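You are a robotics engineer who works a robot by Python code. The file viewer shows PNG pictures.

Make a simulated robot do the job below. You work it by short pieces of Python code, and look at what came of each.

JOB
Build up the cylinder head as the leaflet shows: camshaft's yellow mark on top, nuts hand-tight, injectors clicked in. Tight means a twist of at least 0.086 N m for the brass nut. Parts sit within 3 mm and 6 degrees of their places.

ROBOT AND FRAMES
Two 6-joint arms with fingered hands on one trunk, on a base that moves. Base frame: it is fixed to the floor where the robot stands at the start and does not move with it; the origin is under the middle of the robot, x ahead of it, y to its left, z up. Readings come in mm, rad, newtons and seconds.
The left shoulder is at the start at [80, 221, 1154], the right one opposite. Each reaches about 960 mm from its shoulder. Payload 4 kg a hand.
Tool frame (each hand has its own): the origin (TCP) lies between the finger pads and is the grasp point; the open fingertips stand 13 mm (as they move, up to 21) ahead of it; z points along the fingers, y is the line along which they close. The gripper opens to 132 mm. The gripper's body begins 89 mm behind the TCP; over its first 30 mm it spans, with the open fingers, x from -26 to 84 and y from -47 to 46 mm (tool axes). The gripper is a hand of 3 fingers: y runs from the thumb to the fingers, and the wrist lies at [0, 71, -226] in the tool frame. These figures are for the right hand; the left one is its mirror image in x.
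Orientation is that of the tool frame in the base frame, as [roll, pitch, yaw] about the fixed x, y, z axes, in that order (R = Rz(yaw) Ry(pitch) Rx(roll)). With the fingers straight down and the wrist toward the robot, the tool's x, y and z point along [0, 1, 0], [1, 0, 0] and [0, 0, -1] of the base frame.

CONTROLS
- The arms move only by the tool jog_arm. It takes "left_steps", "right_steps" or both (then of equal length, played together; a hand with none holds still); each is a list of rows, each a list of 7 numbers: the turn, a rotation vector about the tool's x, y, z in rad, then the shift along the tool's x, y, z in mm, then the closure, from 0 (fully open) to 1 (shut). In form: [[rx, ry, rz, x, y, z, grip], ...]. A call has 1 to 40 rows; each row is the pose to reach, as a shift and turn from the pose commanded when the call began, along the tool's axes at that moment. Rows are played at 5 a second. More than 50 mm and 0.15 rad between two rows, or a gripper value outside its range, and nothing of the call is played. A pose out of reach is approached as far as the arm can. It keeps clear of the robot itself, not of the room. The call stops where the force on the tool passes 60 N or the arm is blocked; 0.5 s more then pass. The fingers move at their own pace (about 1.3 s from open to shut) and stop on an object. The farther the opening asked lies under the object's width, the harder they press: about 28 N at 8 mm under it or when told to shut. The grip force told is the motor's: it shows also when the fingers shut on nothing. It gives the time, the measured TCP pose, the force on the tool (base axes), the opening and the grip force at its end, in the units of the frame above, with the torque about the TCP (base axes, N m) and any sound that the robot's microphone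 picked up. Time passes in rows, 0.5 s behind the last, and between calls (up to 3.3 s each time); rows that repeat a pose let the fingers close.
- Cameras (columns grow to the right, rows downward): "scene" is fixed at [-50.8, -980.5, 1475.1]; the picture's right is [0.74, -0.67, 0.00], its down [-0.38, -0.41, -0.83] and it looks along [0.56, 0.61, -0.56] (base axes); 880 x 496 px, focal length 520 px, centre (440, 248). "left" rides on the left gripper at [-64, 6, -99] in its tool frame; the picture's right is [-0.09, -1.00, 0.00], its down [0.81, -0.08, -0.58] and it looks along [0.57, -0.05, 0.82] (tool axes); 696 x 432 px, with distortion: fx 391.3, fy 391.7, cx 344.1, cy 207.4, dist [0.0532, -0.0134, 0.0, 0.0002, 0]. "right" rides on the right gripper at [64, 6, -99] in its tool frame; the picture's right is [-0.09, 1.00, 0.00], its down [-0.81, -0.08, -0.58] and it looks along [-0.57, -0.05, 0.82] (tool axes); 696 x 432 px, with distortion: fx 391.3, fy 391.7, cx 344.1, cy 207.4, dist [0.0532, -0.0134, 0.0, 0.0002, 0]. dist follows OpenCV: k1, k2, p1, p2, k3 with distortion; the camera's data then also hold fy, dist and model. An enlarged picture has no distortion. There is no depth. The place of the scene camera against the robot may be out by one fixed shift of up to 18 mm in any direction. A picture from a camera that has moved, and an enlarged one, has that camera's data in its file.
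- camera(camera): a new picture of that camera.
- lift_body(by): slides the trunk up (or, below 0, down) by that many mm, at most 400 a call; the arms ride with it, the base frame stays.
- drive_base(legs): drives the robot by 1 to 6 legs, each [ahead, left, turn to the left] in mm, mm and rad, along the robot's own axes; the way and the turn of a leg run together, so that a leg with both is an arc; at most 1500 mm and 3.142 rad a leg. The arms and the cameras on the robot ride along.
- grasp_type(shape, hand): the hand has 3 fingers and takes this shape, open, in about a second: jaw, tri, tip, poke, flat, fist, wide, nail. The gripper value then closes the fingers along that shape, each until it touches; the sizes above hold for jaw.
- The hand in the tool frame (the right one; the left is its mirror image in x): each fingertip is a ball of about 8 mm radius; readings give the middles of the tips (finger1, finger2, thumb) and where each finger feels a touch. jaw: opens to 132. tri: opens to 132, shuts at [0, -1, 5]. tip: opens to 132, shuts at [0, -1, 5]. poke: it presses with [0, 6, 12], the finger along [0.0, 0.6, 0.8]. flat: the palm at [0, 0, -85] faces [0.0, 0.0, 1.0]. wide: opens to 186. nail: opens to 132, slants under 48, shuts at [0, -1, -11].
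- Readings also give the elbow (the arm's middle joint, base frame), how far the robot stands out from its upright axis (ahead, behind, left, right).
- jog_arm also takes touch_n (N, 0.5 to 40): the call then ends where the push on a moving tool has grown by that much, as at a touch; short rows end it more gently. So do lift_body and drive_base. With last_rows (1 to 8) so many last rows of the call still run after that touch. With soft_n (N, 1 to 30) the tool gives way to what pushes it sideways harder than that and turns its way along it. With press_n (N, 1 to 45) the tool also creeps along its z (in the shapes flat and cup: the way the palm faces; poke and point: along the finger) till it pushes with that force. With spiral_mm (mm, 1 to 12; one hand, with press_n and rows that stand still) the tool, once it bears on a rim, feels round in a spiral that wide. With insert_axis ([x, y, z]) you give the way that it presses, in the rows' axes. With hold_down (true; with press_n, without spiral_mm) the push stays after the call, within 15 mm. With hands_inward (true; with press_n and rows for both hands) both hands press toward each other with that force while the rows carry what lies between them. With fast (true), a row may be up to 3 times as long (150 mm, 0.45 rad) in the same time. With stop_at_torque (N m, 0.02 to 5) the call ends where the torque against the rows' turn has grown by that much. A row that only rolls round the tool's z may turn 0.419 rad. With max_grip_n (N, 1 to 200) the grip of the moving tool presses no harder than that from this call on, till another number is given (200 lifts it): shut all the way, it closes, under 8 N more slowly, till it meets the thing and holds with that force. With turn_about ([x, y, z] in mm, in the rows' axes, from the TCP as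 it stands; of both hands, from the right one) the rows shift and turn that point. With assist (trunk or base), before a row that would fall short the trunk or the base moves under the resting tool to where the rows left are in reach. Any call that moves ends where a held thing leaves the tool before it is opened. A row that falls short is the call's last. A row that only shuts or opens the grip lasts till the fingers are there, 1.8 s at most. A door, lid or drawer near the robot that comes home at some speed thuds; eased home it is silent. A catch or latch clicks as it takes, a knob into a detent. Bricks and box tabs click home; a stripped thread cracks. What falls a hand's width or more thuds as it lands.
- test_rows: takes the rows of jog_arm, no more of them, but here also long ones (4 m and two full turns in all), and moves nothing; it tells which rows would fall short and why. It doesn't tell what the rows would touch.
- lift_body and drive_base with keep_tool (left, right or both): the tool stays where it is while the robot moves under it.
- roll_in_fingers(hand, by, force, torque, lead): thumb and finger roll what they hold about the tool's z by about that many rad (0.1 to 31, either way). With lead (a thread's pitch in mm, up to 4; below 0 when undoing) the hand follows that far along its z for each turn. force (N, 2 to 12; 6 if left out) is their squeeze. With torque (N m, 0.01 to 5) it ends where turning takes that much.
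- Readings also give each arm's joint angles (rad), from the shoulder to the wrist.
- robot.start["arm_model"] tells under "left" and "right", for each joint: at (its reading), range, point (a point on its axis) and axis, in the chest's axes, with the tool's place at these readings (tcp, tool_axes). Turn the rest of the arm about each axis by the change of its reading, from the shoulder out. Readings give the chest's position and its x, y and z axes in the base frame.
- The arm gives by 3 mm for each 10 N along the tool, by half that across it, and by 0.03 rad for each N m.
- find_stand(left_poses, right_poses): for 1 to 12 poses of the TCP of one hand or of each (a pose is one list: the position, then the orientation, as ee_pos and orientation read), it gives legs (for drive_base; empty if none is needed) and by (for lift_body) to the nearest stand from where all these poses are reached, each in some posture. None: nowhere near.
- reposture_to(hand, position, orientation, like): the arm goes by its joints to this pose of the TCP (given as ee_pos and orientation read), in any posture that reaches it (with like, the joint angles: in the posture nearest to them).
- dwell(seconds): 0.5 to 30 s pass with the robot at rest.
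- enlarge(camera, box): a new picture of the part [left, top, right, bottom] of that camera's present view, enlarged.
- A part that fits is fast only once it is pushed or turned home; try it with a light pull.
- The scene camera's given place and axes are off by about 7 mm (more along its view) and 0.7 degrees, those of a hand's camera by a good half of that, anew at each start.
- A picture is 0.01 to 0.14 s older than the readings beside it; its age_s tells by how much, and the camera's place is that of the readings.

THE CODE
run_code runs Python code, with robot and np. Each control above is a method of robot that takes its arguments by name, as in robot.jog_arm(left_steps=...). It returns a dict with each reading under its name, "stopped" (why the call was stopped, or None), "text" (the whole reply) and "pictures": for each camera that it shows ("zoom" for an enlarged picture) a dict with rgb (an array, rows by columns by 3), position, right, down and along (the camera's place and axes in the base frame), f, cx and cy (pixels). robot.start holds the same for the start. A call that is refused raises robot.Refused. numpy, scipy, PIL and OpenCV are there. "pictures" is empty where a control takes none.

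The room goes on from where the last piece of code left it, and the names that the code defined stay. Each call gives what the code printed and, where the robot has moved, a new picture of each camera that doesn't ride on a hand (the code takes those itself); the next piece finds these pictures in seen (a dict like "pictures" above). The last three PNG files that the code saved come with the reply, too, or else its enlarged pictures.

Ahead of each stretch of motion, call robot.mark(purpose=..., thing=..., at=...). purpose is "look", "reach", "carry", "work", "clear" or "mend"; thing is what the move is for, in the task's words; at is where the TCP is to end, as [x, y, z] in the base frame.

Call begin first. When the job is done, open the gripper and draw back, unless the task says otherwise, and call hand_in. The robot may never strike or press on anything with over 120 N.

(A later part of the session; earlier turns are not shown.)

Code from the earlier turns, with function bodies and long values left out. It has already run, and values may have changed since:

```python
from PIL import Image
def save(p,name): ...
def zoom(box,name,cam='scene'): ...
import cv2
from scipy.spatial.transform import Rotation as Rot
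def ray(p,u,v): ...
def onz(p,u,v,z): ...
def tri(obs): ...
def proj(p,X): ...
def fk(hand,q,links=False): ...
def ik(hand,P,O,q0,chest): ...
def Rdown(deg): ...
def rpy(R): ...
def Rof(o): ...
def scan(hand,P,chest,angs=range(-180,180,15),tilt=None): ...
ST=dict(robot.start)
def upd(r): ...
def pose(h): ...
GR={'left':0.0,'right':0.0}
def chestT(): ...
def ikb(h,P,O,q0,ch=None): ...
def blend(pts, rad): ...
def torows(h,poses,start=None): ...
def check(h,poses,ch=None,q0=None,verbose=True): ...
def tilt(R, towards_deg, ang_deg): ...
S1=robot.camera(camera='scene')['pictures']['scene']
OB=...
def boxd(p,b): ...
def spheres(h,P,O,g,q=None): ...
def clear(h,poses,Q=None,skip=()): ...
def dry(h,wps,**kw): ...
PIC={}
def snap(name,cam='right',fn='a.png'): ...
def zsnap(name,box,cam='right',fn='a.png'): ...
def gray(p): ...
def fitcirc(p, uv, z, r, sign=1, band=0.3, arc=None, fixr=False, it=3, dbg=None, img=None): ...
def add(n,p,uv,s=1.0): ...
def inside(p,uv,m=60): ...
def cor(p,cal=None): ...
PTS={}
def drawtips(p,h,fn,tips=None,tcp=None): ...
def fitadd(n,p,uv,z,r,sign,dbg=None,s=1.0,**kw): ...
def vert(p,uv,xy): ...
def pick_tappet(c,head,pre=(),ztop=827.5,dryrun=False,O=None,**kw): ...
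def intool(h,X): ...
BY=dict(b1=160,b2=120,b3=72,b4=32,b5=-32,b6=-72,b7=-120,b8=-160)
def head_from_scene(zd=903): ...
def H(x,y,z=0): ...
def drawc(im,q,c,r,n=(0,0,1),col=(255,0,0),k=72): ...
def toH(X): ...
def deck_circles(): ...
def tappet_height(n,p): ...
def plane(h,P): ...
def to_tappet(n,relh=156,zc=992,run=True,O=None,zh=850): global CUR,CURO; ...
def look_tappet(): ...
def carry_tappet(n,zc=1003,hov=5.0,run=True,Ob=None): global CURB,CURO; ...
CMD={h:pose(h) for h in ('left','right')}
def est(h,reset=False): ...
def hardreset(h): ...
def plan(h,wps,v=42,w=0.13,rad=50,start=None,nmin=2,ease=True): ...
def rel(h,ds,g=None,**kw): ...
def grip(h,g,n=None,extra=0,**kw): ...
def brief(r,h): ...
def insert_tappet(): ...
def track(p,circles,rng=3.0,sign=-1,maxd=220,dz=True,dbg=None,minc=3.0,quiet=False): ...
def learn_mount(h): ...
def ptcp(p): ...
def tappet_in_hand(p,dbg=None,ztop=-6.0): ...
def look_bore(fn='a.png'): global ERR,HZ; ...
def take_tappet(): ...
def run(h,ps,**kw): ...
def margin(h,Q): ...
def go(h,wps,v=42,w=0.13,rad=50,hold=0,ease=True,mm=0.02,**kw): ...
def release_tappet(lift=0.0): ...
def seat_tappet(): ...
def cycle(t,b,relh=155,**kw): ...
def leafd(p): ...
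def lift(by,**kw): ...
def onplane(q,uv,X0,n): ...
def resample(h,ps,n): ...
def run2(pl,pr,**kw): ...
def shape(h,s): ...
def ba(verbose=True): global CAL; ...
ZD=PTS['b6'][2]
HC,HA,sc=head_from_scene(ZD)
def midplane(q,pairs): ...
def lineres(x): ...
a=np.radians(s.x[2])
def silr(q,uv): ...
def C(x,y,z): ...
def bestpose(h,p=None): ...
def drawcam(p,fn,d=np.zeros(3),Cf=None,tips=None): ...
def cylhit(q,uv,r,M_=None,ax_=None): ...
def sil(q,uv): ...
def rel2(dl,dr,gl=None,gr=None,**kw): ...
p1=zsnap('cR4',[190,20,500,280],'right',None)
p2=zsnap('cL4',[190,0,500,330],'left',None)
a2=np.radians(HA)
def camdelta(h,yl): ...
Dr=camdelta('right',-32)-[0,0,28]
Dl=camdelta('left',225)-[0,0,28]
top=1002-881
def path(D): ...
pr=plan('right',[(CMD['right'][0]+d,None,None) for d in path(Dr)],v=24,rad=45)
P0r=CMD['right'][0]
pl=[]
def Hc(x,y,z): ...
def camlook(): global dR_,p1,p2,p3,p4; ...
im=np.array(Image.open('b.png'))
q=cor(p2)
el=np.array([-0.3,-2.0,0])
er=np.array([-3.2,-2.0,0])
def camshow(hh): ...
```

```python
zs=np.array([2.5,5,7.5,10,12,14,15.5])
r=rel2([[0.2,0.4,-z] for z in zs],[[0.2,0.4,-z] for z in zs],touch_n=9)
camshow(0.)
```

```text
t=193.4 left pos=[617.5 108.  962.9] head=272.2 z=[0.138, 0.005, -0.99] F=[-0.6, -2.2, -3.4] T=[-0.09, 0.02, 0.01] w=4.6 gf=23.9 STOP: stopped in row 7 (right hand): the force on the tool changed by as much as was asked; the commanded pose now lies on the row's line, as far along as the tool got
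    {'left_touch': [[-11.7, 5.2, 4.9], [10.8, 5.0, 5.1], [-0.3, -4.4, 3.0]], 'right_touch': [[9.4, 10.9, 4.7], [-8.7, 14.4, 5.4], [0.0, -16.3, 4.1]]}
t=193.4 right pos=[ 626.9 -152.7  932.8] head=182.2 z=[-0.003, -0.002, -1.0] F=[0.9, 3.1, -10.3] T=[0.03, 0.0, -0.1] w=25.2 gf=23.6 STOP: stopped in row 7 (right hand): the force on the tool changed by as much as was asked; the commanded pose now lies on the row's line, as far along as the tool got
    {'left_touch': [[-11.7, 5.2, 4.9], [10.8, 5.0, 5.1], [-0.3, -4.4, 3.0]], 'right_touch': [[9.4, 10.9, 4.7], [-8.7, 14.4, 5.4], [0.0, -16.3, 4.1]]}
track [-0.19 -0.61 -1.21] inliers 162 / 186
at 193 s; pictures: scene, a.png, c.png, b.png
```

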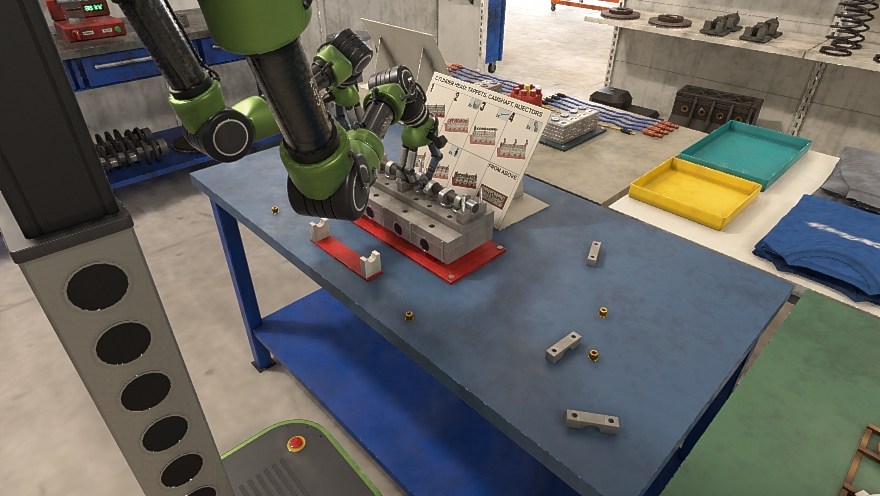

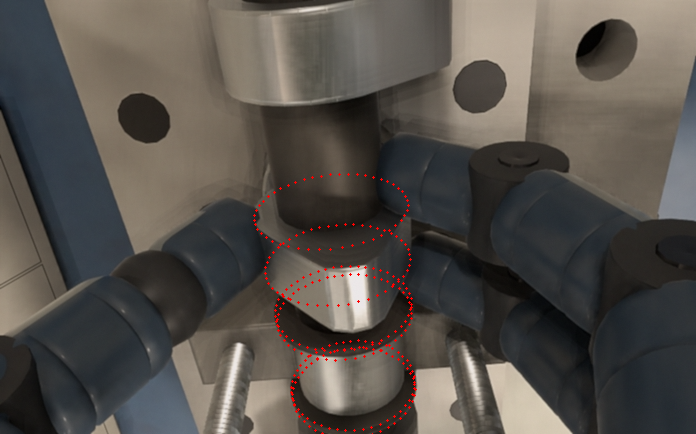

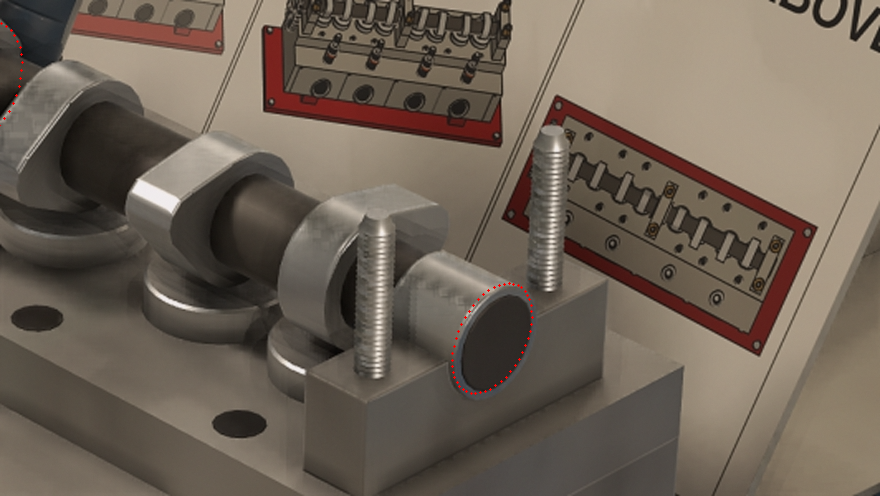

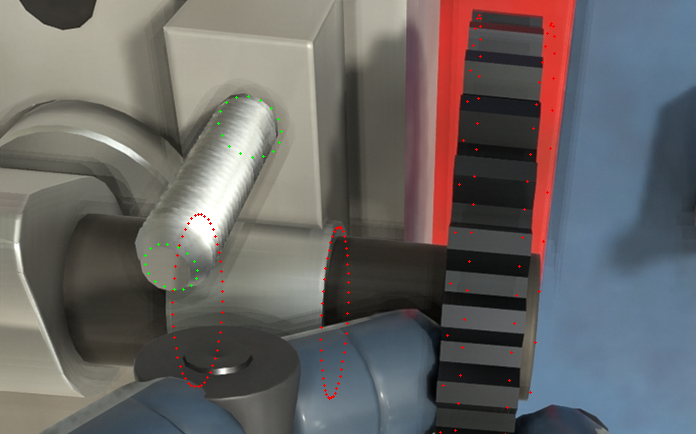

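```python
zs=np.array([1.2,2.4,3.4,3.4,3.4])
r=rel2([[0,0,-z*0.6] for z in zs],[[0,0.2*z,-z] for z in zs],touch_n=16)
camshow(0.)
```

```text
t=194.6 left pos=[617.7 107.9 962.7] head=272.2 z=[0.139, 0.008, -0.99] F=[-1.64, -0.81, -0.08] T=[-0.05, 0.02, 0.0] w=4.6 gf=23.8 
    {'left_touch': [[-11.9, 5.4, 4.6], [11.6, 5.1, 5.2], [-0.7, -3.7, 2.7]], 'right_touch': [[8.5, 11.0, 4.7], [-8.1, 13.3, 6.0], [-0.4, -18.4, 3.0]]}
t=194.6 right pos=[ 626.4 -152.5  932.6] head=182.2 z=[0.005, -0.002, -1.0] F=[3.47, -0.53, -6.14] T=[-0.02, 0.0, -0.12] w=24.9 gf=23.7 
    {'left_touch': [[-11.9, 5.4, 4.6], [11.6, 5.1, 5.2], [-0.7, -3.7, 2.7]], 'right_touch': [[8.5, 11.0, 4.7], [-8.1, 13.3, 6.0], [-0.4, -18.4, 3.0]]}
track [-0.18 -0.42  0.51] inliers 141 / 188
at 195 s; pictures: scene, a.png, c.png, b.png
```

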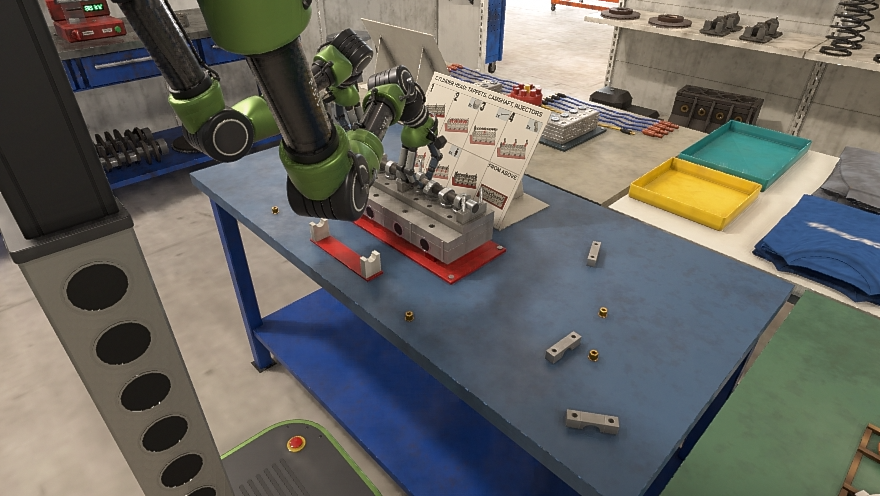

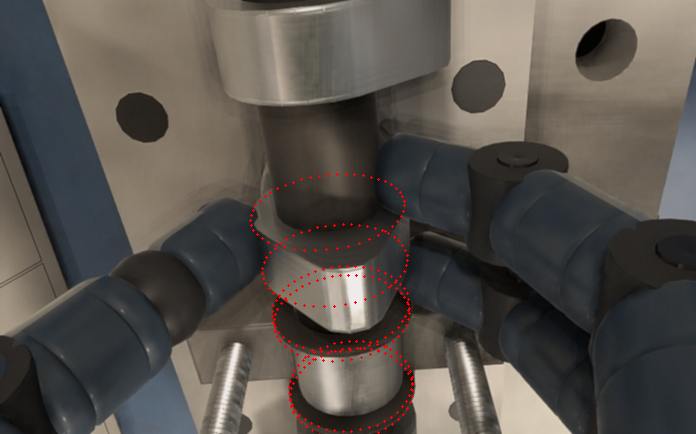

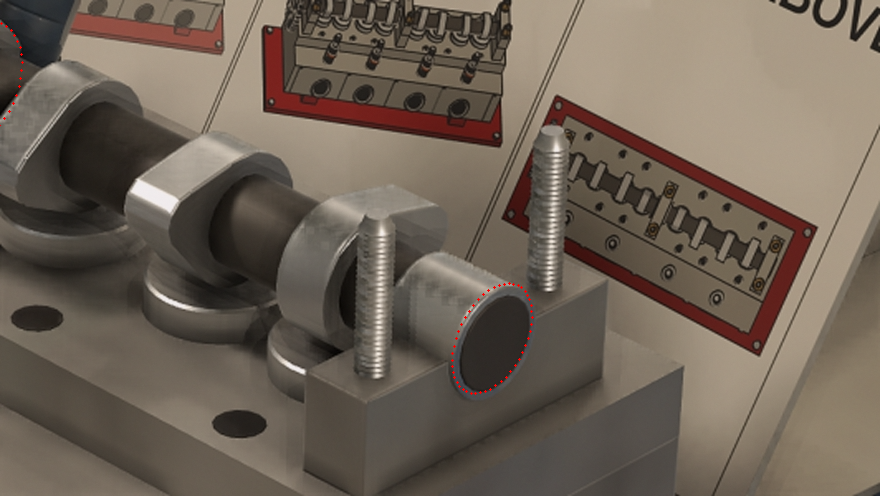

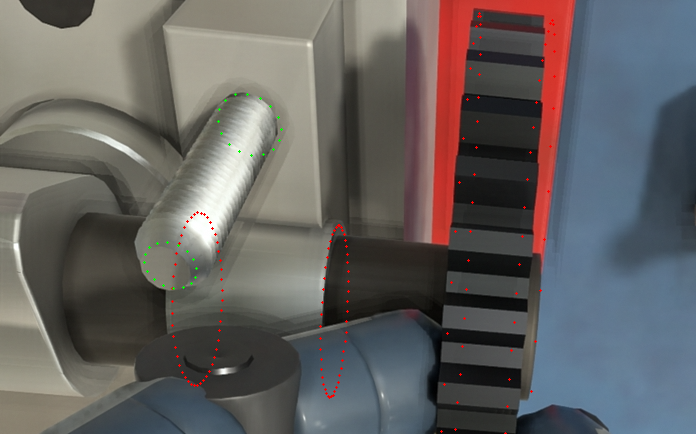

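```python
robot.mark(purpose='clear',thing='camshaft',at=[626,-152,1000])
r=rel2([[0,0,0]]*2,[[0,0,0]]*2,[1,0.82],[0.66,0.66])
camshow(0.); p=zsnap('cL8',[230,0,430,270],'left','a.png'); p=zsnap('cL9',[280,170,380,260],'left','b.png')
```

```text
t=198.3 left pos=[616.8 108.6 961. ] head=272.2 z=[0.14, 0.008, -0.99] F=[-0.12, -0.3, 0.49] T=[0.0, -0.03, -0.01] w=24.8 gf=0.0 
t=198.3 right pos=[ 627.5 -148.3  933.4] head=182.2 z=[-0.003, -0.001, -1.0] F=[0.48, -0.18, -1.37] T=[0.01, -0.03, 0.0] w=45.5 gf=0.1 
track [ 0.65 -0.5   1.14] inliers 152 / 186
at 198 s; pictures: scene, c.png, a.png, b.png
```

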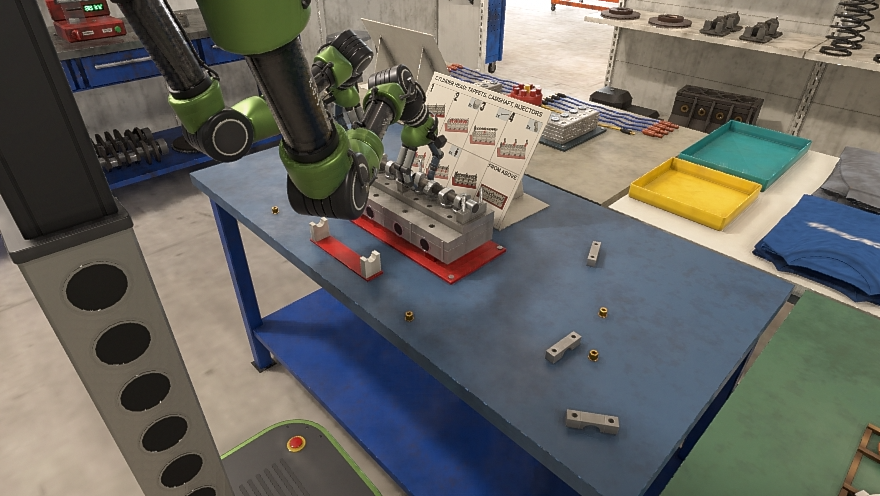

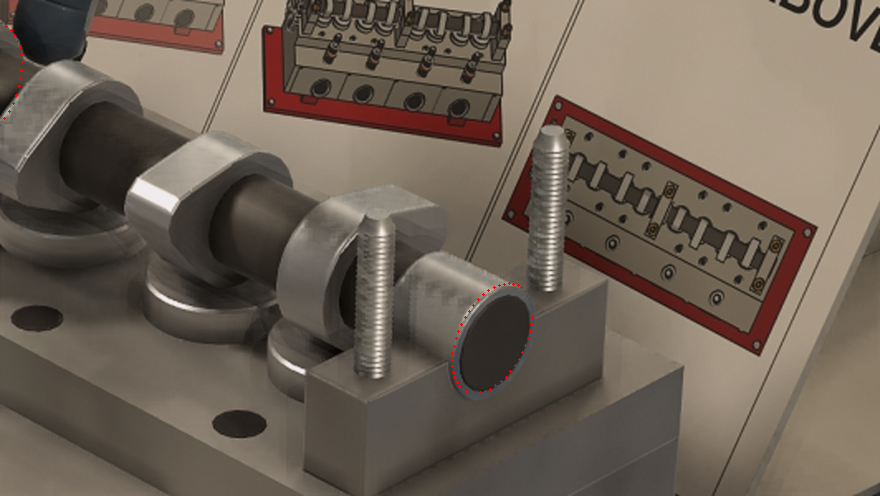

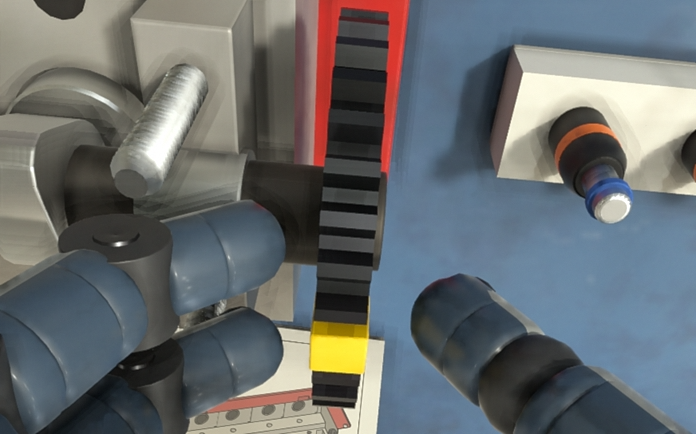

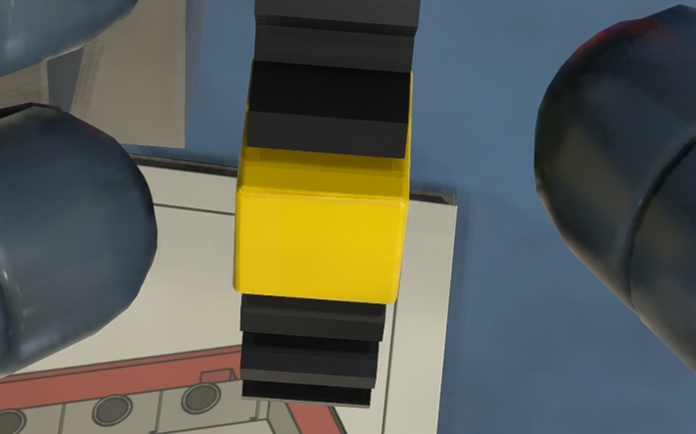

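```python
q=cor(PIC['cL9']); X=toH(onz(q,320,245,ZD+25+41.5)); print('mark',X,np.degrees(np.arctan2(X[0],41.5)))
CAP={}
for n in ('c1','c2','c3'):
    a_,b_=PTS[n+'n'],PTS[n+'f']; CAP[n]=((a_+b_)/2,np.degrees(np.arctan2(*(b_-a_)[[1,0]]))); print(n,CAP[n],np.linalg.norm(b_-a_))
OB['cam']=([600,-325,900],[660,100,953]); OB['spr']=([572,100,884],[662,116,971]); OB['stand']=([395,-240,800],[445,-15,865])
c,A=chestT()
for dz in (20,40,70):
    ch=(c+[0,0,dz],A); c2,h2=CAP['c2']; P0=CMD['right'][0]+[0,0,dz]
    wps=[((P0[0],P0[1],1015),None,0.6),((640,-340,1010),Rdown(135),0.45),((590,-540,915),Rdown(55),0.3),((c2[0],c2[1],868),Rdown(h2+8),0.28),((c2[0],c2[1],850),Rdown(h2),0.28)]
    ps=plan('right',wps,start=(P0,CMD['right'][1]),w=0.14); e,Q=check('right',ps,ch); print(Q[:,5].round(2))
    print(ikb('right',[c2[0],c2[1],818],Rdown(h2),Q[-1],ch))
```

```text
mark [  1.47 224.09  66.5 ] 2.0288098868570072
c1 (array([ 838.79, -497.76,  820.01]), np.float64(25.489848329917596)) 54.00141677681127
c2 (array([ 550.84, -632.65,  820.01]), np.float64(-1.5212355681995084)) 53.86758253672044
c3 (array([ 454.97, -758.95,  820.01]), np.float64(-52.4822547830766)) 53.3683832884879
right rows 26 ikerr 37.1 qmin [-0.63  0.21  1.12 -0.73 -2.01 -2.59] qmax [ 0.4   0.32  1.74 -0.27 -1.26 -0.44] low elbow [ 275. -428. 1127.]
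[-1.26 -1.35 -1.41 -1.46 -1.51 -1.55 -1.59 -1.63 -1.68 -1.72 -1.76 -1.81 -1.85 -1.89 -1.92 -1.96 -2.   -2.01 -2.01 -2.01 -2.01 -2.01 -2.01 -2.01
 -2.01 -2.01]
(array([ 0.4 ,  0.37,  0.  ,  0.99, -0.25, -2.01, -0.39]), 3.6631898478155858)
right rows 26 ikerr 23.6 qmin [-0.63  0.2   1.03 -0.72 -2.01 -2.55] qmax [ 0.4   0.36  1.7  -0.26 -1.26 -0.41] low elbow [ 272. -425. 1146.]
[-1.26 -1.33 -1.38 -1.43 -1.47 -1.52 -1.56 -1.6  -1.64 -1.69 -1.73 -1.77 -1.81 -1.85 -1.89 -1.92 -1.96 -1.99 -2.01 -2.01 -2.01 -2.01 -2.01 -2.01
 -2.01 -2.01]
(array([ 0.39,  0.39,  0.  ,  0.9 , -0.25, -1.95, -0.37]), 2.290146990194499e-13)
right rows 25 ikerr 1.5 qmin [-0.61  0.2   0.91 -0.71 -2.01 -2.54] qmax [ 0.39  0.39  1.63 -0.25 -1.24 -0.37] low elbow [ 269. -424. 1175.]
[-1.24 -1.29 -1.34 -1.39 -1.43 -1.48 -1.51 -1.56 -1.61 -1.65 -1.7  -1.74 -1.78 -1.81 -1.85 -1.88 -1.92 -1.94 -1.96 -1.98 -1.99 -2.   -2.01 -1.97
 -1.96]
(array([ 0.39,  0.46,  0.  ,  0.7 , -0.24, -1.82, -0.34]), 2.590567632377152e-13)
at 198 s; pictures: none, as the robot has not moved
```

```python
lift(90)
c2,h2=CAP['c2']; P0=CMD['right'][0]
wr=[((640,-340,1015),Rdown(135),0.5),((590,-540,915),Rdown(55),0.3),((c2[0],c2[1],866),Rdown(h2+8),0.28),((c2[0],c2[1],848),Rdown(h2),0.28)]
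pr,Q=dry('right',wr,w=0.14); print(margin('right',Q))
wl=[((560,200,1075),tilt(Rdown(-95),10,8),0.8),((470,280,1085),tilt(Rdown(-105),30,8),0.75)]
pl,Q=dry('left',wl,v=25); pl=pl+[pl[-1]]*(len(pr)-len(pl))
robot.mark(purpose='reach',thing='bearing cap',at=[round(c2[0]),round(c2[1]),818])
run2(pl,pr)
snap('k1','right','a.png'); snap('kL','left',None)
uv=proj(cor(S1),H(0,200,45)); zsnap('sM',[uv[0]-45,uv[1]-28,uv[0]+45,uv[1]+28],'scene','b.png')
```

```text
t=200.1 left pos=[ 617.5  108.6 1050.9] head=272.2 z=[0.14, 0.008, -0.99] F=[0.3, 0.1, -0.8] T=[0.02, 0.0, 0.01] w=24.8 gf=0.0 
t=200.1 right pos=[ 626.  -151.3 1022.8] head=182.2 z=[-0.003, -0.001, -1.0] F=[0.3, 0.3, -0.6] T=[0.02, -0.05, -0.01] w=45.5 gf=0.1 
right rows 25 ikerr 0.0 qmin [-0.61  0.19  0.78 -0.7  -1.94 -2.48] qmax [ 0.4   0.43  1.6  -0.24 -1.24 -0.35] low elbow [ 267. -421. 1194.]
{'table': (35, 'fing', 24), 'ped2': (46, 'fing', 0), 'ped3': (19, 'fing', 8), 'cam': (30, 'fing', 8)}
[1.26 1.35 0.74 2.16 0.07 0.53]
left rows 11 ikerr 0.0 qmin [ 0.11 -0.06  1.78 -0.69 -1.69 -2.5 ] qmax [ 0.64  0.15  2.11 -0.41 -1.35 -1.78] low elbow [ 168.    3. 1178.]
{}
t=206.5 left pos=[ 470.5  280.2 1083.9] head=255.2 z=[0.123, 0.068, -0.99] F=[-1.0, 0.7, -0.2] T=[0.0, 0.03, -0.05] w=32.1 gf=0.1 
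t=206.5 right pos=[ 553.3 -630.9  848.7] head=358.6 z=[0.006, 0.002, -1.0] F=[0.7, 0.7, 0.1] T=[0.01, -0.01, 0.02] w=94.3 gf=0.1
at 207 s; pictures: scene, a.png, b.png
```

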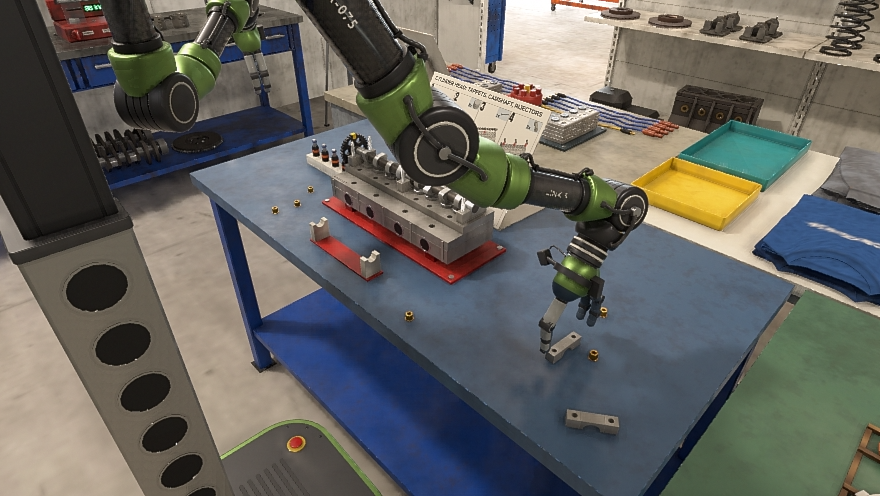

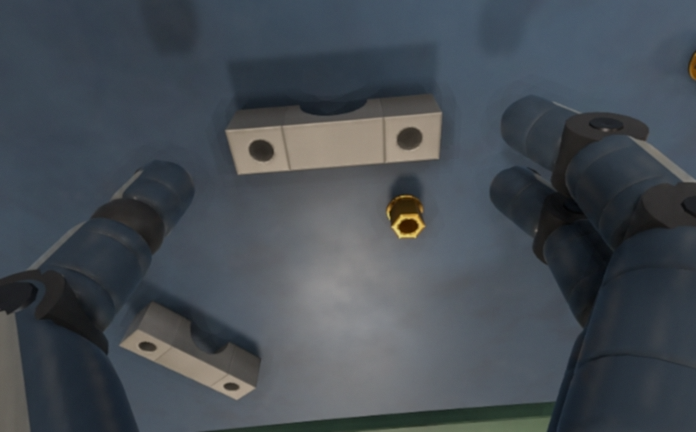

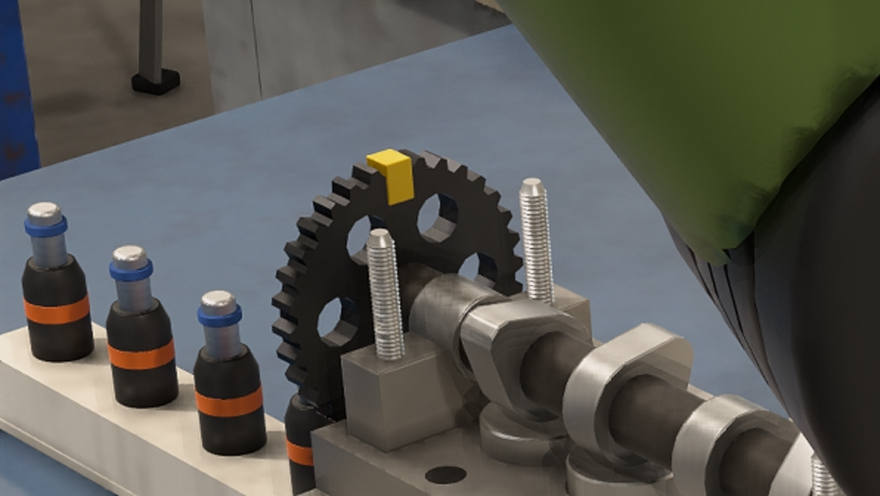

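```python
def markangle(p,h30,hm90):
    q=cor(p); n=H(0,1)-H(0,0); a_=toH(onplane(q,h30,H(0,220.3),n)); b_=toH(onplane(q,hm90,H(0,220.3),n)); d=a_-b_
    return a_,b_,30-np.degrees(np.arctan2(d[2],d[0]))
print(markangle(PIC['sM'],(437,217),(338,322)), toH(onplane(cor(PIC['sM']),(388,156),H(0,224.6),H(0,1)-H(0,0))))
sN=zsnap('sN',[255,175,335,225],'scene','c.png')
def cap_fit(p,c,hd,z,dbg=None,scale=False):
    q=cor(p); e=np.array([np.cos(np.radians(hd)),np.sin(np.radians(hd)),0]); X=np.array([c[0],c[1],z]); g=gray(p)
    d=track(p,[(X+e*27,4.6),(X-e*27,4.6)],rng=4,dz=False,quiet=True,maxd=400)
    hs=[fitcirc(q,proj(q,X+d+s*e*27),z,4.6,-1,dbg=dbg,img=g) for s in (1,-1)]
    m=(hs[0][0]+hs[1][0])/2; v=hs[0][0]-hs[1][0]; L=np.linalg.norm(v)
    if scale: m=q['position']+(m-q['position'])*54/L
    print('cap',m,'hd',round(np.degrees(np.arctan2(v[1],v[0])),1),'L',round(L,2),'r',[round(h[1],2) for h in hs],[round(h[3],2) for h in hs])
    return m,np.degrees(np.arctan2(v[1],v[0]))
p=zsnap('k1a',[210,60,470,220],fn=None); dbg=p['rgb'].copy(); m,hd=cap_fit(p,c2,h2,820,dbg,True); Image.fromarray(dbg).save('a.png')
P,O=ptcp(p); print(O.T@(m-P), np.degrees(np.arctan2(O[1,1],O[0,1])))
```

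```text
(array([ 12.82, 220.3 ,  45.98]), array([-24.91, 220.3 ,  24.48]), np.float64(0.3159370875230181)) [  0.68 224.6   66.8 ]
cap [ 551.99 -633.8   819.59] hd -1.6 L 53.83 r [4.49, 4.49] [0.03, 0.04]
[-1.45 -2.02 28.3 ] -1.450404757214063
at 207 s; pictures: c.png, a.png
```

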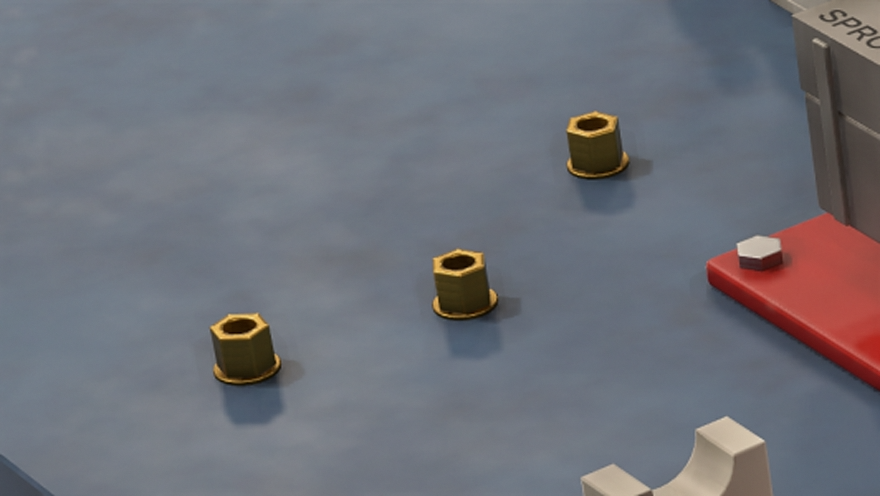

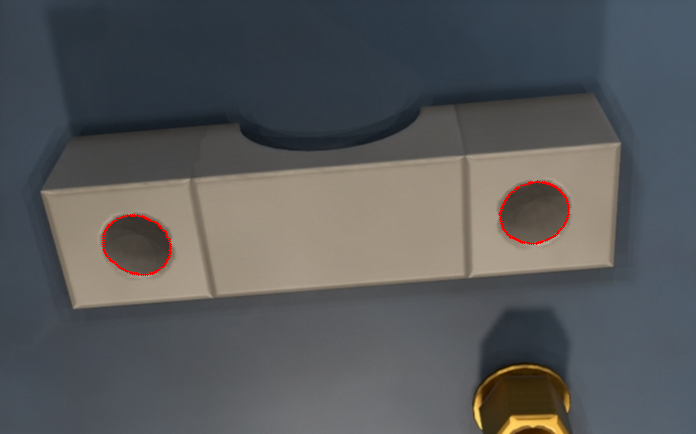

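```python
CAPT=np.array([0.3,0.3,-2.5])
def cap_down(m,p,gpre=0.34):
    P,O=ptcp(p); D=m-O@CAPT-P; Pc,Oc=CMD['right']
    go('right',[(Pc+D*[1,1,0.35],Oc,0.3),(Pc+D+[0,0,0.8],Oc,gpre)],v=11,rad=8)
def cap_look(c,hd,z,fn='a.png'):
    p=zsnap('tmp',[175,90,515,290],fn=None); dbg=p['rgb'].copy(); m,h_=cap_fit(p,c,hd,z,dbg,True); Image.fromarray(dbg).save(fn)
    P,O=ptcp(p); print('in tool',O.T@(m-P),'hand hd',round(np.degrees(np.arctan2(O[1,1],O[0,1])),1)); return m,h_,p
cap_down(m,p); m,hd,p=cap_look(m,hd,m[2])
def cap_close(m,p,n=7.5):
    P,O=ptcp(p); D=m-O@CAPT-P; print('corr',D)
    if np.linalg.norm(D)<1.3: return grip('right',1.0,n)
    r=rel('right',[D*0.85]*3,g=[GR['right'],GR['right'],1.0],max_grip_n=n); print(ST['right_fingertips']); return r
r=cap_close(m,p); m,hd,p=cap_look(m,hd,m[2],'b.png')
```

```text
t=207.9 right pos=[ 551.8 -633.   816.2] head=358.6 z=[0.004, 0.003, -1.0] F=[1.0, -0.4, -0.4] T=[0.0, -0.03, -0.02] w=87.6 gf=0.1 
cap [ 552.07 -633.13  819.21] hd -1.6 L 53.79 r [4.48, 4.46] [0.06, 0.06]
in tool [ 0.13  0.77 -2.34] hand hd -1.4
corr [ 0.46 -0.18 -0.16]
t=209.9 right pos=[ 551.6 -632.9  816.4] head=358.6 z=[0.006, 0.002, -1.0] F=[-0.09, 0.16, 0.07] T=[-0.02, 0.0, -0.01] w=70.8 gf=7.8 
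    {'right_touch': [[9.7, 38.9, 4.5], [-9.2, 39.0, 5.6], [-0.2, -37.3, 4.1]]}
[[11.6, 43.9, 5.4], [-12.1, 43.8, 4.4], [-0.5, -43.0, 4.2]]
cap [ 552.64 -632.88  819.56] hd -1.3 L 54.19 r [4.54, 4.51] [0.09, 0.06]
in tool [ 0.32  1.44 -2.57] hand hd -1.4
at 210 s; pictures: scene, a.png, b.png
```

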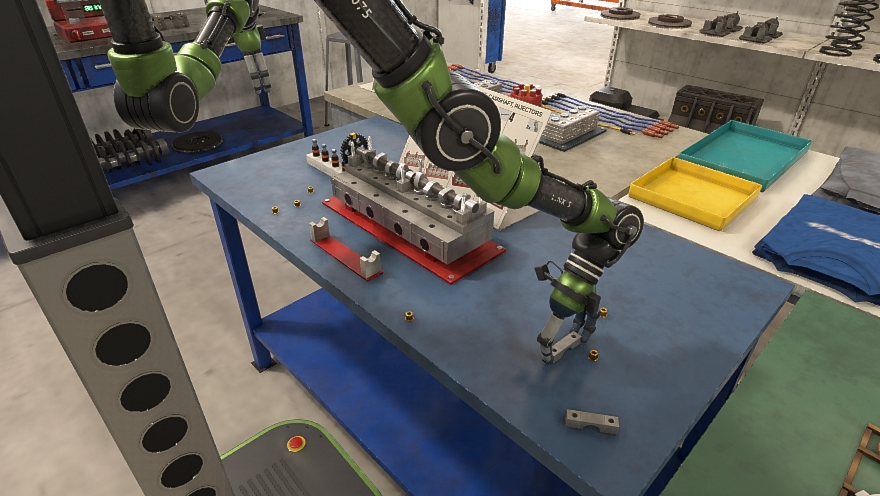

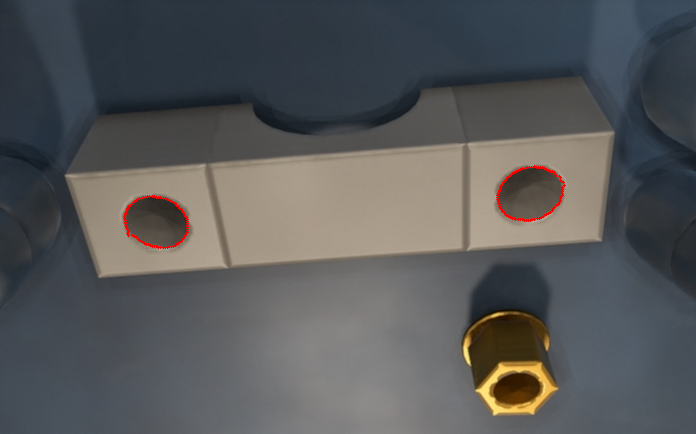

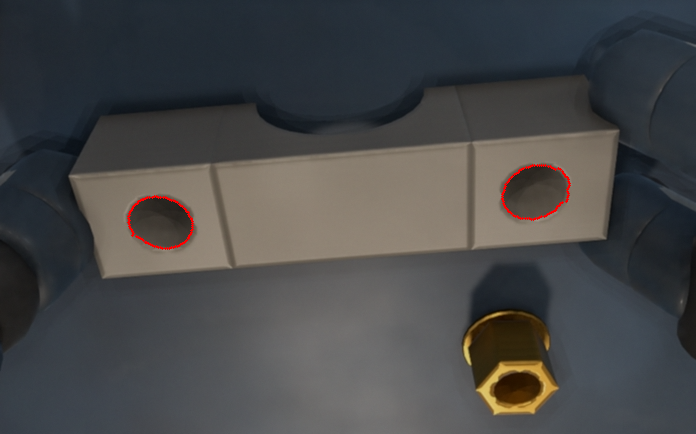

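```python
P,O=ptcp(p); INH=O.T@(m-P); PY=0
O1=Rdown(180+HA); Pb=H(0,PY,61+10+19.5)-O1@INH; P0=CMD['right'][0]
wr=[(P0+[0,0,30],None,None),((P0[0]+5,P0[1]+15,872),Rdown(12),None),((590,-540,918),Rdown(58),None),((640,-350,1012),Rdown(135),None),((Pb[0],Pb[1]-5,1015),O1,None),(Pb,O1,None)]
ps,Q=dry('right',wr,w=0.14,rad=40); print(margin('right',Q))
robot.mark(purpose='carry',thing='bearing cap onto the middle studs',at=(Pb-[0,0,46]).round().tolist())
go('right',wr,w=0.14,rad=40)
snap('k2','right','a.png'); uv=proj(cor(S1),H(0,PY,60)); zsnap('sM',[uv[0]-45,uv[1]-28,uv[0]+45,uv[1]+28],'scene','b.png')
```

```text
right rows 26 ikerr 0.0 qmin [-0.68  0.19  0.68 -0.7  -1.94 -2.46] qmax [ 0.4   0.47  1.6  -0.24 -1.12 -0.34] low elbow [ 265. -423. 1194.]
{'table': (23, 'fing', 0), 'ped2': (11, 'fing', 25), 'ped3': (31, 'fing', 17), 'cam': (25, 'fing', 25)}
[1.19 1.34 0.64 2.16 0.07 0.55]
t=216.4 right pos=[ 624.8 -117.4  991.3] head=182.3 z=[0.003, -0.001, -1.0] F=[0.2, 0.5, -0.2] T=[0.01, 0.01, -0.03] w=70.5 gf=7.4 
    {'right_touch': [[8.8, 39.3, 5.2], [-9.1, 39.5, 4.0], [-0.3, -36.7, 3.9]]}
at 216 s; pictures: scene, a.png, b.png
```

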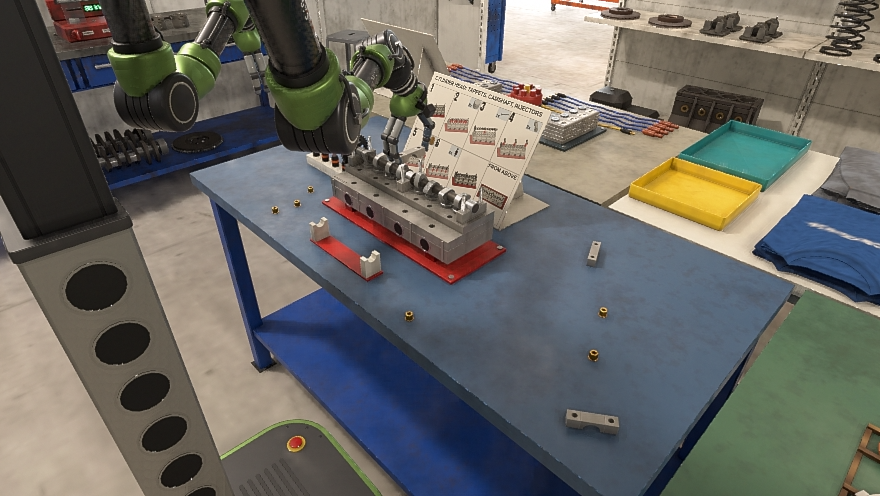

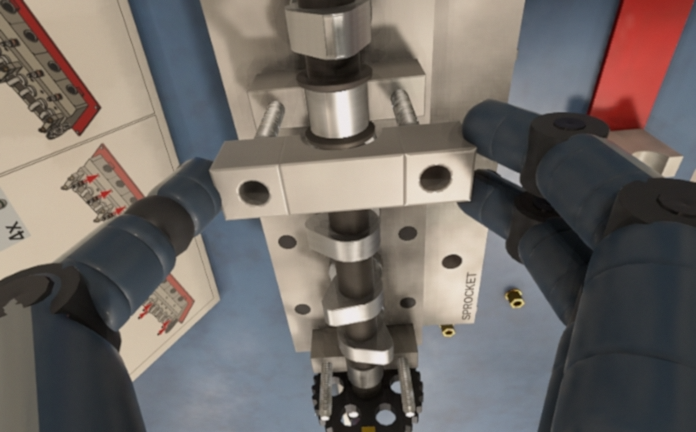

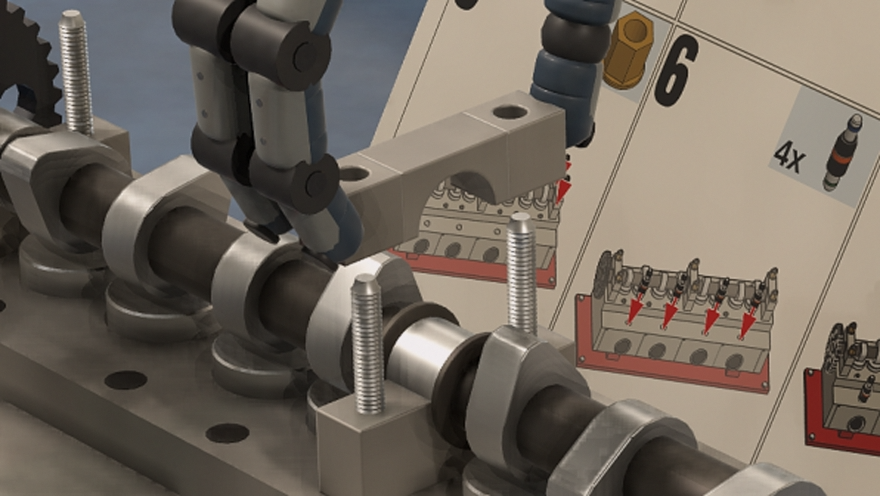

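```python
def line3(im,q,a_,b_,col,k=14):
    for t in np.linspace(0,1,k):
        uv=proj(q,a_+(b_-a_)*t)
        if np.all(np.abs(uv)<5000): cv2.circle(im,tuple(np.round(uv).astype(int).tolist()),1,col,-1)
def drawcap(im,q,m,hd,col=(255,0,0)):
    e=np.array([np.cos(np.radians(hd)),np.sin(np.radians(hd)),0]); f=np.array([-e[1],e[0],0]); z=np.array([0,0,1.])
    for dz in (0,-19.5):
        cs=[m+e*sx*37.5+f*sy*9+z*dz for sx,sy in ((1,1),(1,-1),(-1,-1),(-1,1))]
        for i in range(4): line3(im,q,cs[i],cs[(i+1)%4],col,22 if i%2 else 7)
    for s in (1,-1): drawc(im,q,m+s*27*e,4.5,k=16,col=col)
def ped_look(PY,inh=None,hdoff=0):
    global CERR,CHD,DK
    p=zsnap('tmp',[185,40,505,240],fn=None); p2=zsnap('tmp2',[230,200,500,370],fn=None)
    P,O=ptcp(p); hh=np.degrees(np.arctan2(O[1,1],O[0,1]))+hdoff; c=P+O@(INH if inh is None else inh); dbg=p['rgb'].copy()
    m,hd=cap_fit(p,c,hh,c[2],dbg,True); DK=track([p,p2],deck_circles(),maxd=290,rng=3)
    CERR=m-H(0,PY,25+19.5)-DK; CHD=(hd-HA+90)%180-90
    print('in hand',O.T@(m-P),'cap rel. seat',CERR,'yaw',round(CHD,2))
    q=cor(p); drawcap(dbg,q,m,hd)
    for s in (1,-1): drawc(dbg,q,H(27*s,PY,25)+DK,4,col=(0,255,0),k=14); drawc(dbg,q,H(27*s,PY,61)+DK,2.6,col=(0,255,0),k=10)
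    line3(dbg,q,H(-37.5,PY-9,25)+DK,H(37.5,PY-9,25)+DK,(0,255,0),25)
    Image.fromarray(dbg).save('a.png')
    uv=proj(cor(S1),H(0,PY,55)); ps_=zsnap('sM',[uv[0]-37,uv[1]-24,uv[0]+37,uv[1]+24],'scene',None); im=ps_['rgb'].copy(); drawcap(im,cor(ps_),m-DK,hd)
    for s in (1,-1): drawc(im,cor(ps_),H(27*s,PY,61),2.6,col=(0,255,0),k=10)
    Image.fromarray(im).save('b.png')
ped_look(0)
```

```text
cap [ 623.14 -116.26  994.69] hd -177.8 L 53.93 r [4.76, 4.52] [0.08, 0.03]
track [-0.26  0.88  0.15] inliers 99 / 104
in hand [-0.01  1.28 -2.44] cap rel. seat [-3.19 -0.29 47.05] yaw -0.28
at 216 s; pictures: a.png, b.png
```

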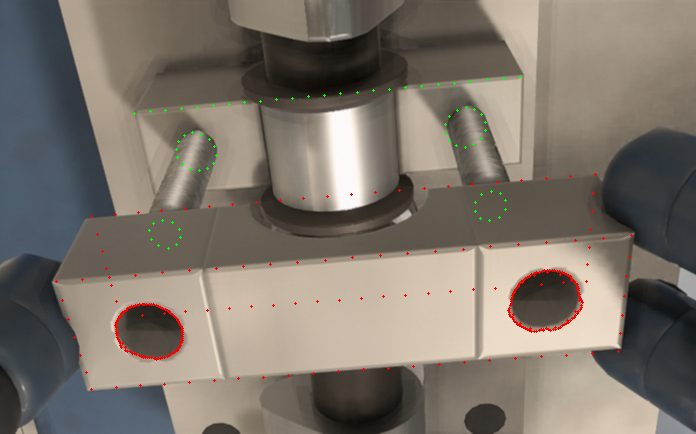

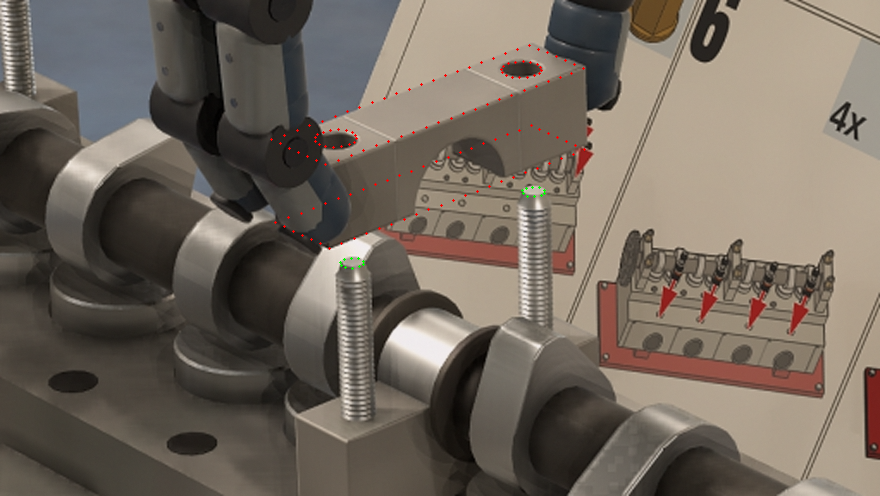

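```python
def cap_centre(PY,**kw):
    e=-CERR*[1,1,0]; dz=CERR[2]-38.5; P,O=CMD['right']; O2=Rot.from_rotvec([0,0,-np.radians(CHD)]).as_matrix()@O
    run('right',[(P+e*0.6+[0,0,-dz*0.3],O2,1.0),(P+e*0.95+[0,0,-dz*0.7],O2,1.0),(P+e*0.95+[0,0,-dz],O2,1.0)]); ped_look(PY,**kw)
def cap_slide(PY,left=0.0,**kw):
    e=-CERR*[1,1,0]*0.8; tot=CERR[2]-left
    zs=[0.5,3,6]+list(np.linspace(6,tot+(1.5 if left==0 else 0),int(np.ceil((tot-6)/4.5))+1)[1:])
    r=rel('right',[e+[0,0,-z] for z in zs],touch_n=5); ped_look(PY,**kw)
cap_centre(0)
if np.linalg.norm(CERR[:2])<2: cap_slide(0)
```

```text
t=217.3 right pos=[ 629.8 -116.2  981.6] head=182.7 z=[-0.001, -0.0, -1.0] F=[-0.4, 0.0, -0.7] T=[0.01, -0.02, 0.02] w=70.5 gf=7.3 
    {'right_touch': [[9.4, 39.4, 5.0], [-9.5, 39.1, 5.3], [-0.5, -37.9, 4.0]]}
cap [ 626.8  -115.01  985.46] hd -177.4 L 53.91 r [4.77, 4.51] [0.09, 0.04]
track [-1.38  0.51  0.69] inliers 139 / 145
in hand [-0.03  1.3  -2.41] cap rel. seat [ 1.58  1.33 37.29] yaw 0.14
at 217 s; pictures: scene, a.png, b.png
```

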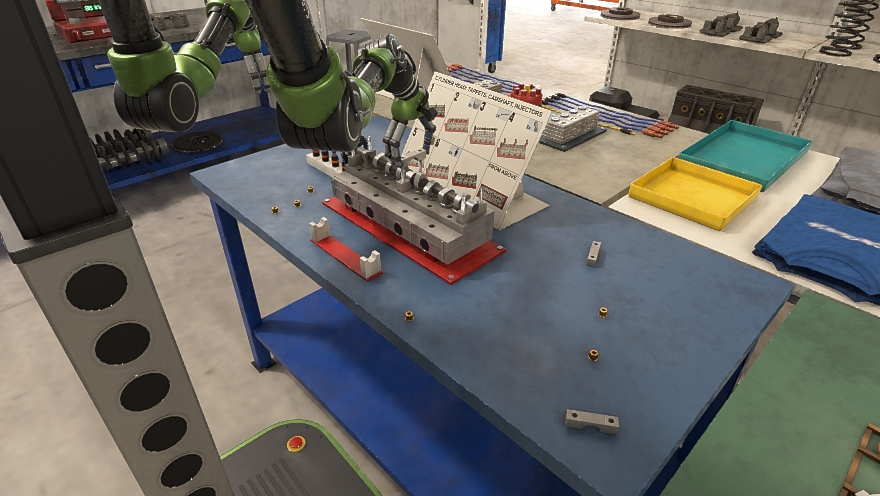

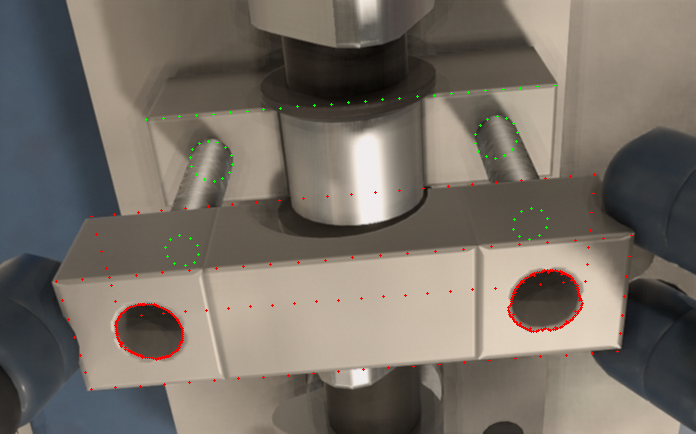

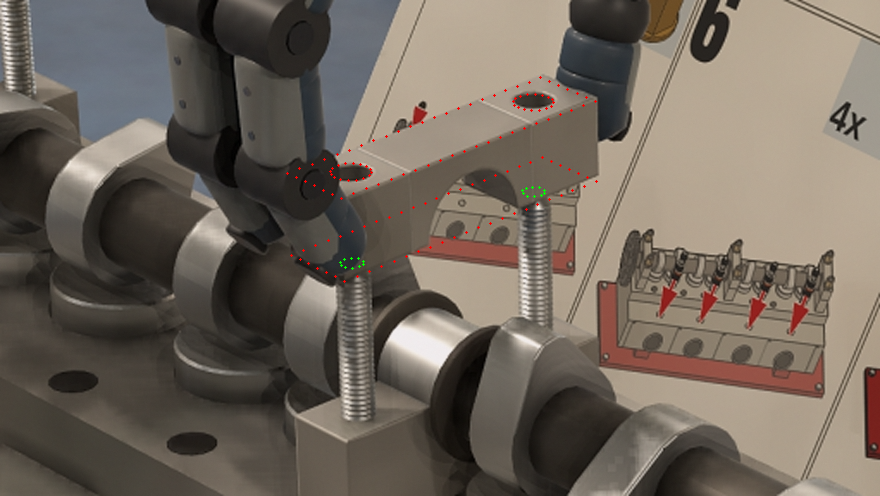

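```python
cap_slide(0)
```

```text
t=219.7 right pos=[ 627.8 -118.3  943.9] head=182.7 z=[-0.001, -0.0, -1.0] F=[-1.3, 1.0, -0.5] T=[-0.02, 0.04, -0.01] w=70.5 gf=7.1 
    {'right_touch': [[9.9, 39.7, 4.6], [-8.9, 39.2, 5.2], [-0.3, -37.3, 3.6]]}
cap [ 626.91 -118.07  947.96] hd -177.2 L 54.08 r [4.99, 4.89] [0.15, 0.12]
track [ 0.24 -0.95  0.75] inliers 196 / 210
in hand [-0.16  1.59 -2.72] cap rel. seat [ 0.07 -0.27 -0.28] yaw 0.33
at 220 s; pictures: scene, a.png, b.png
```

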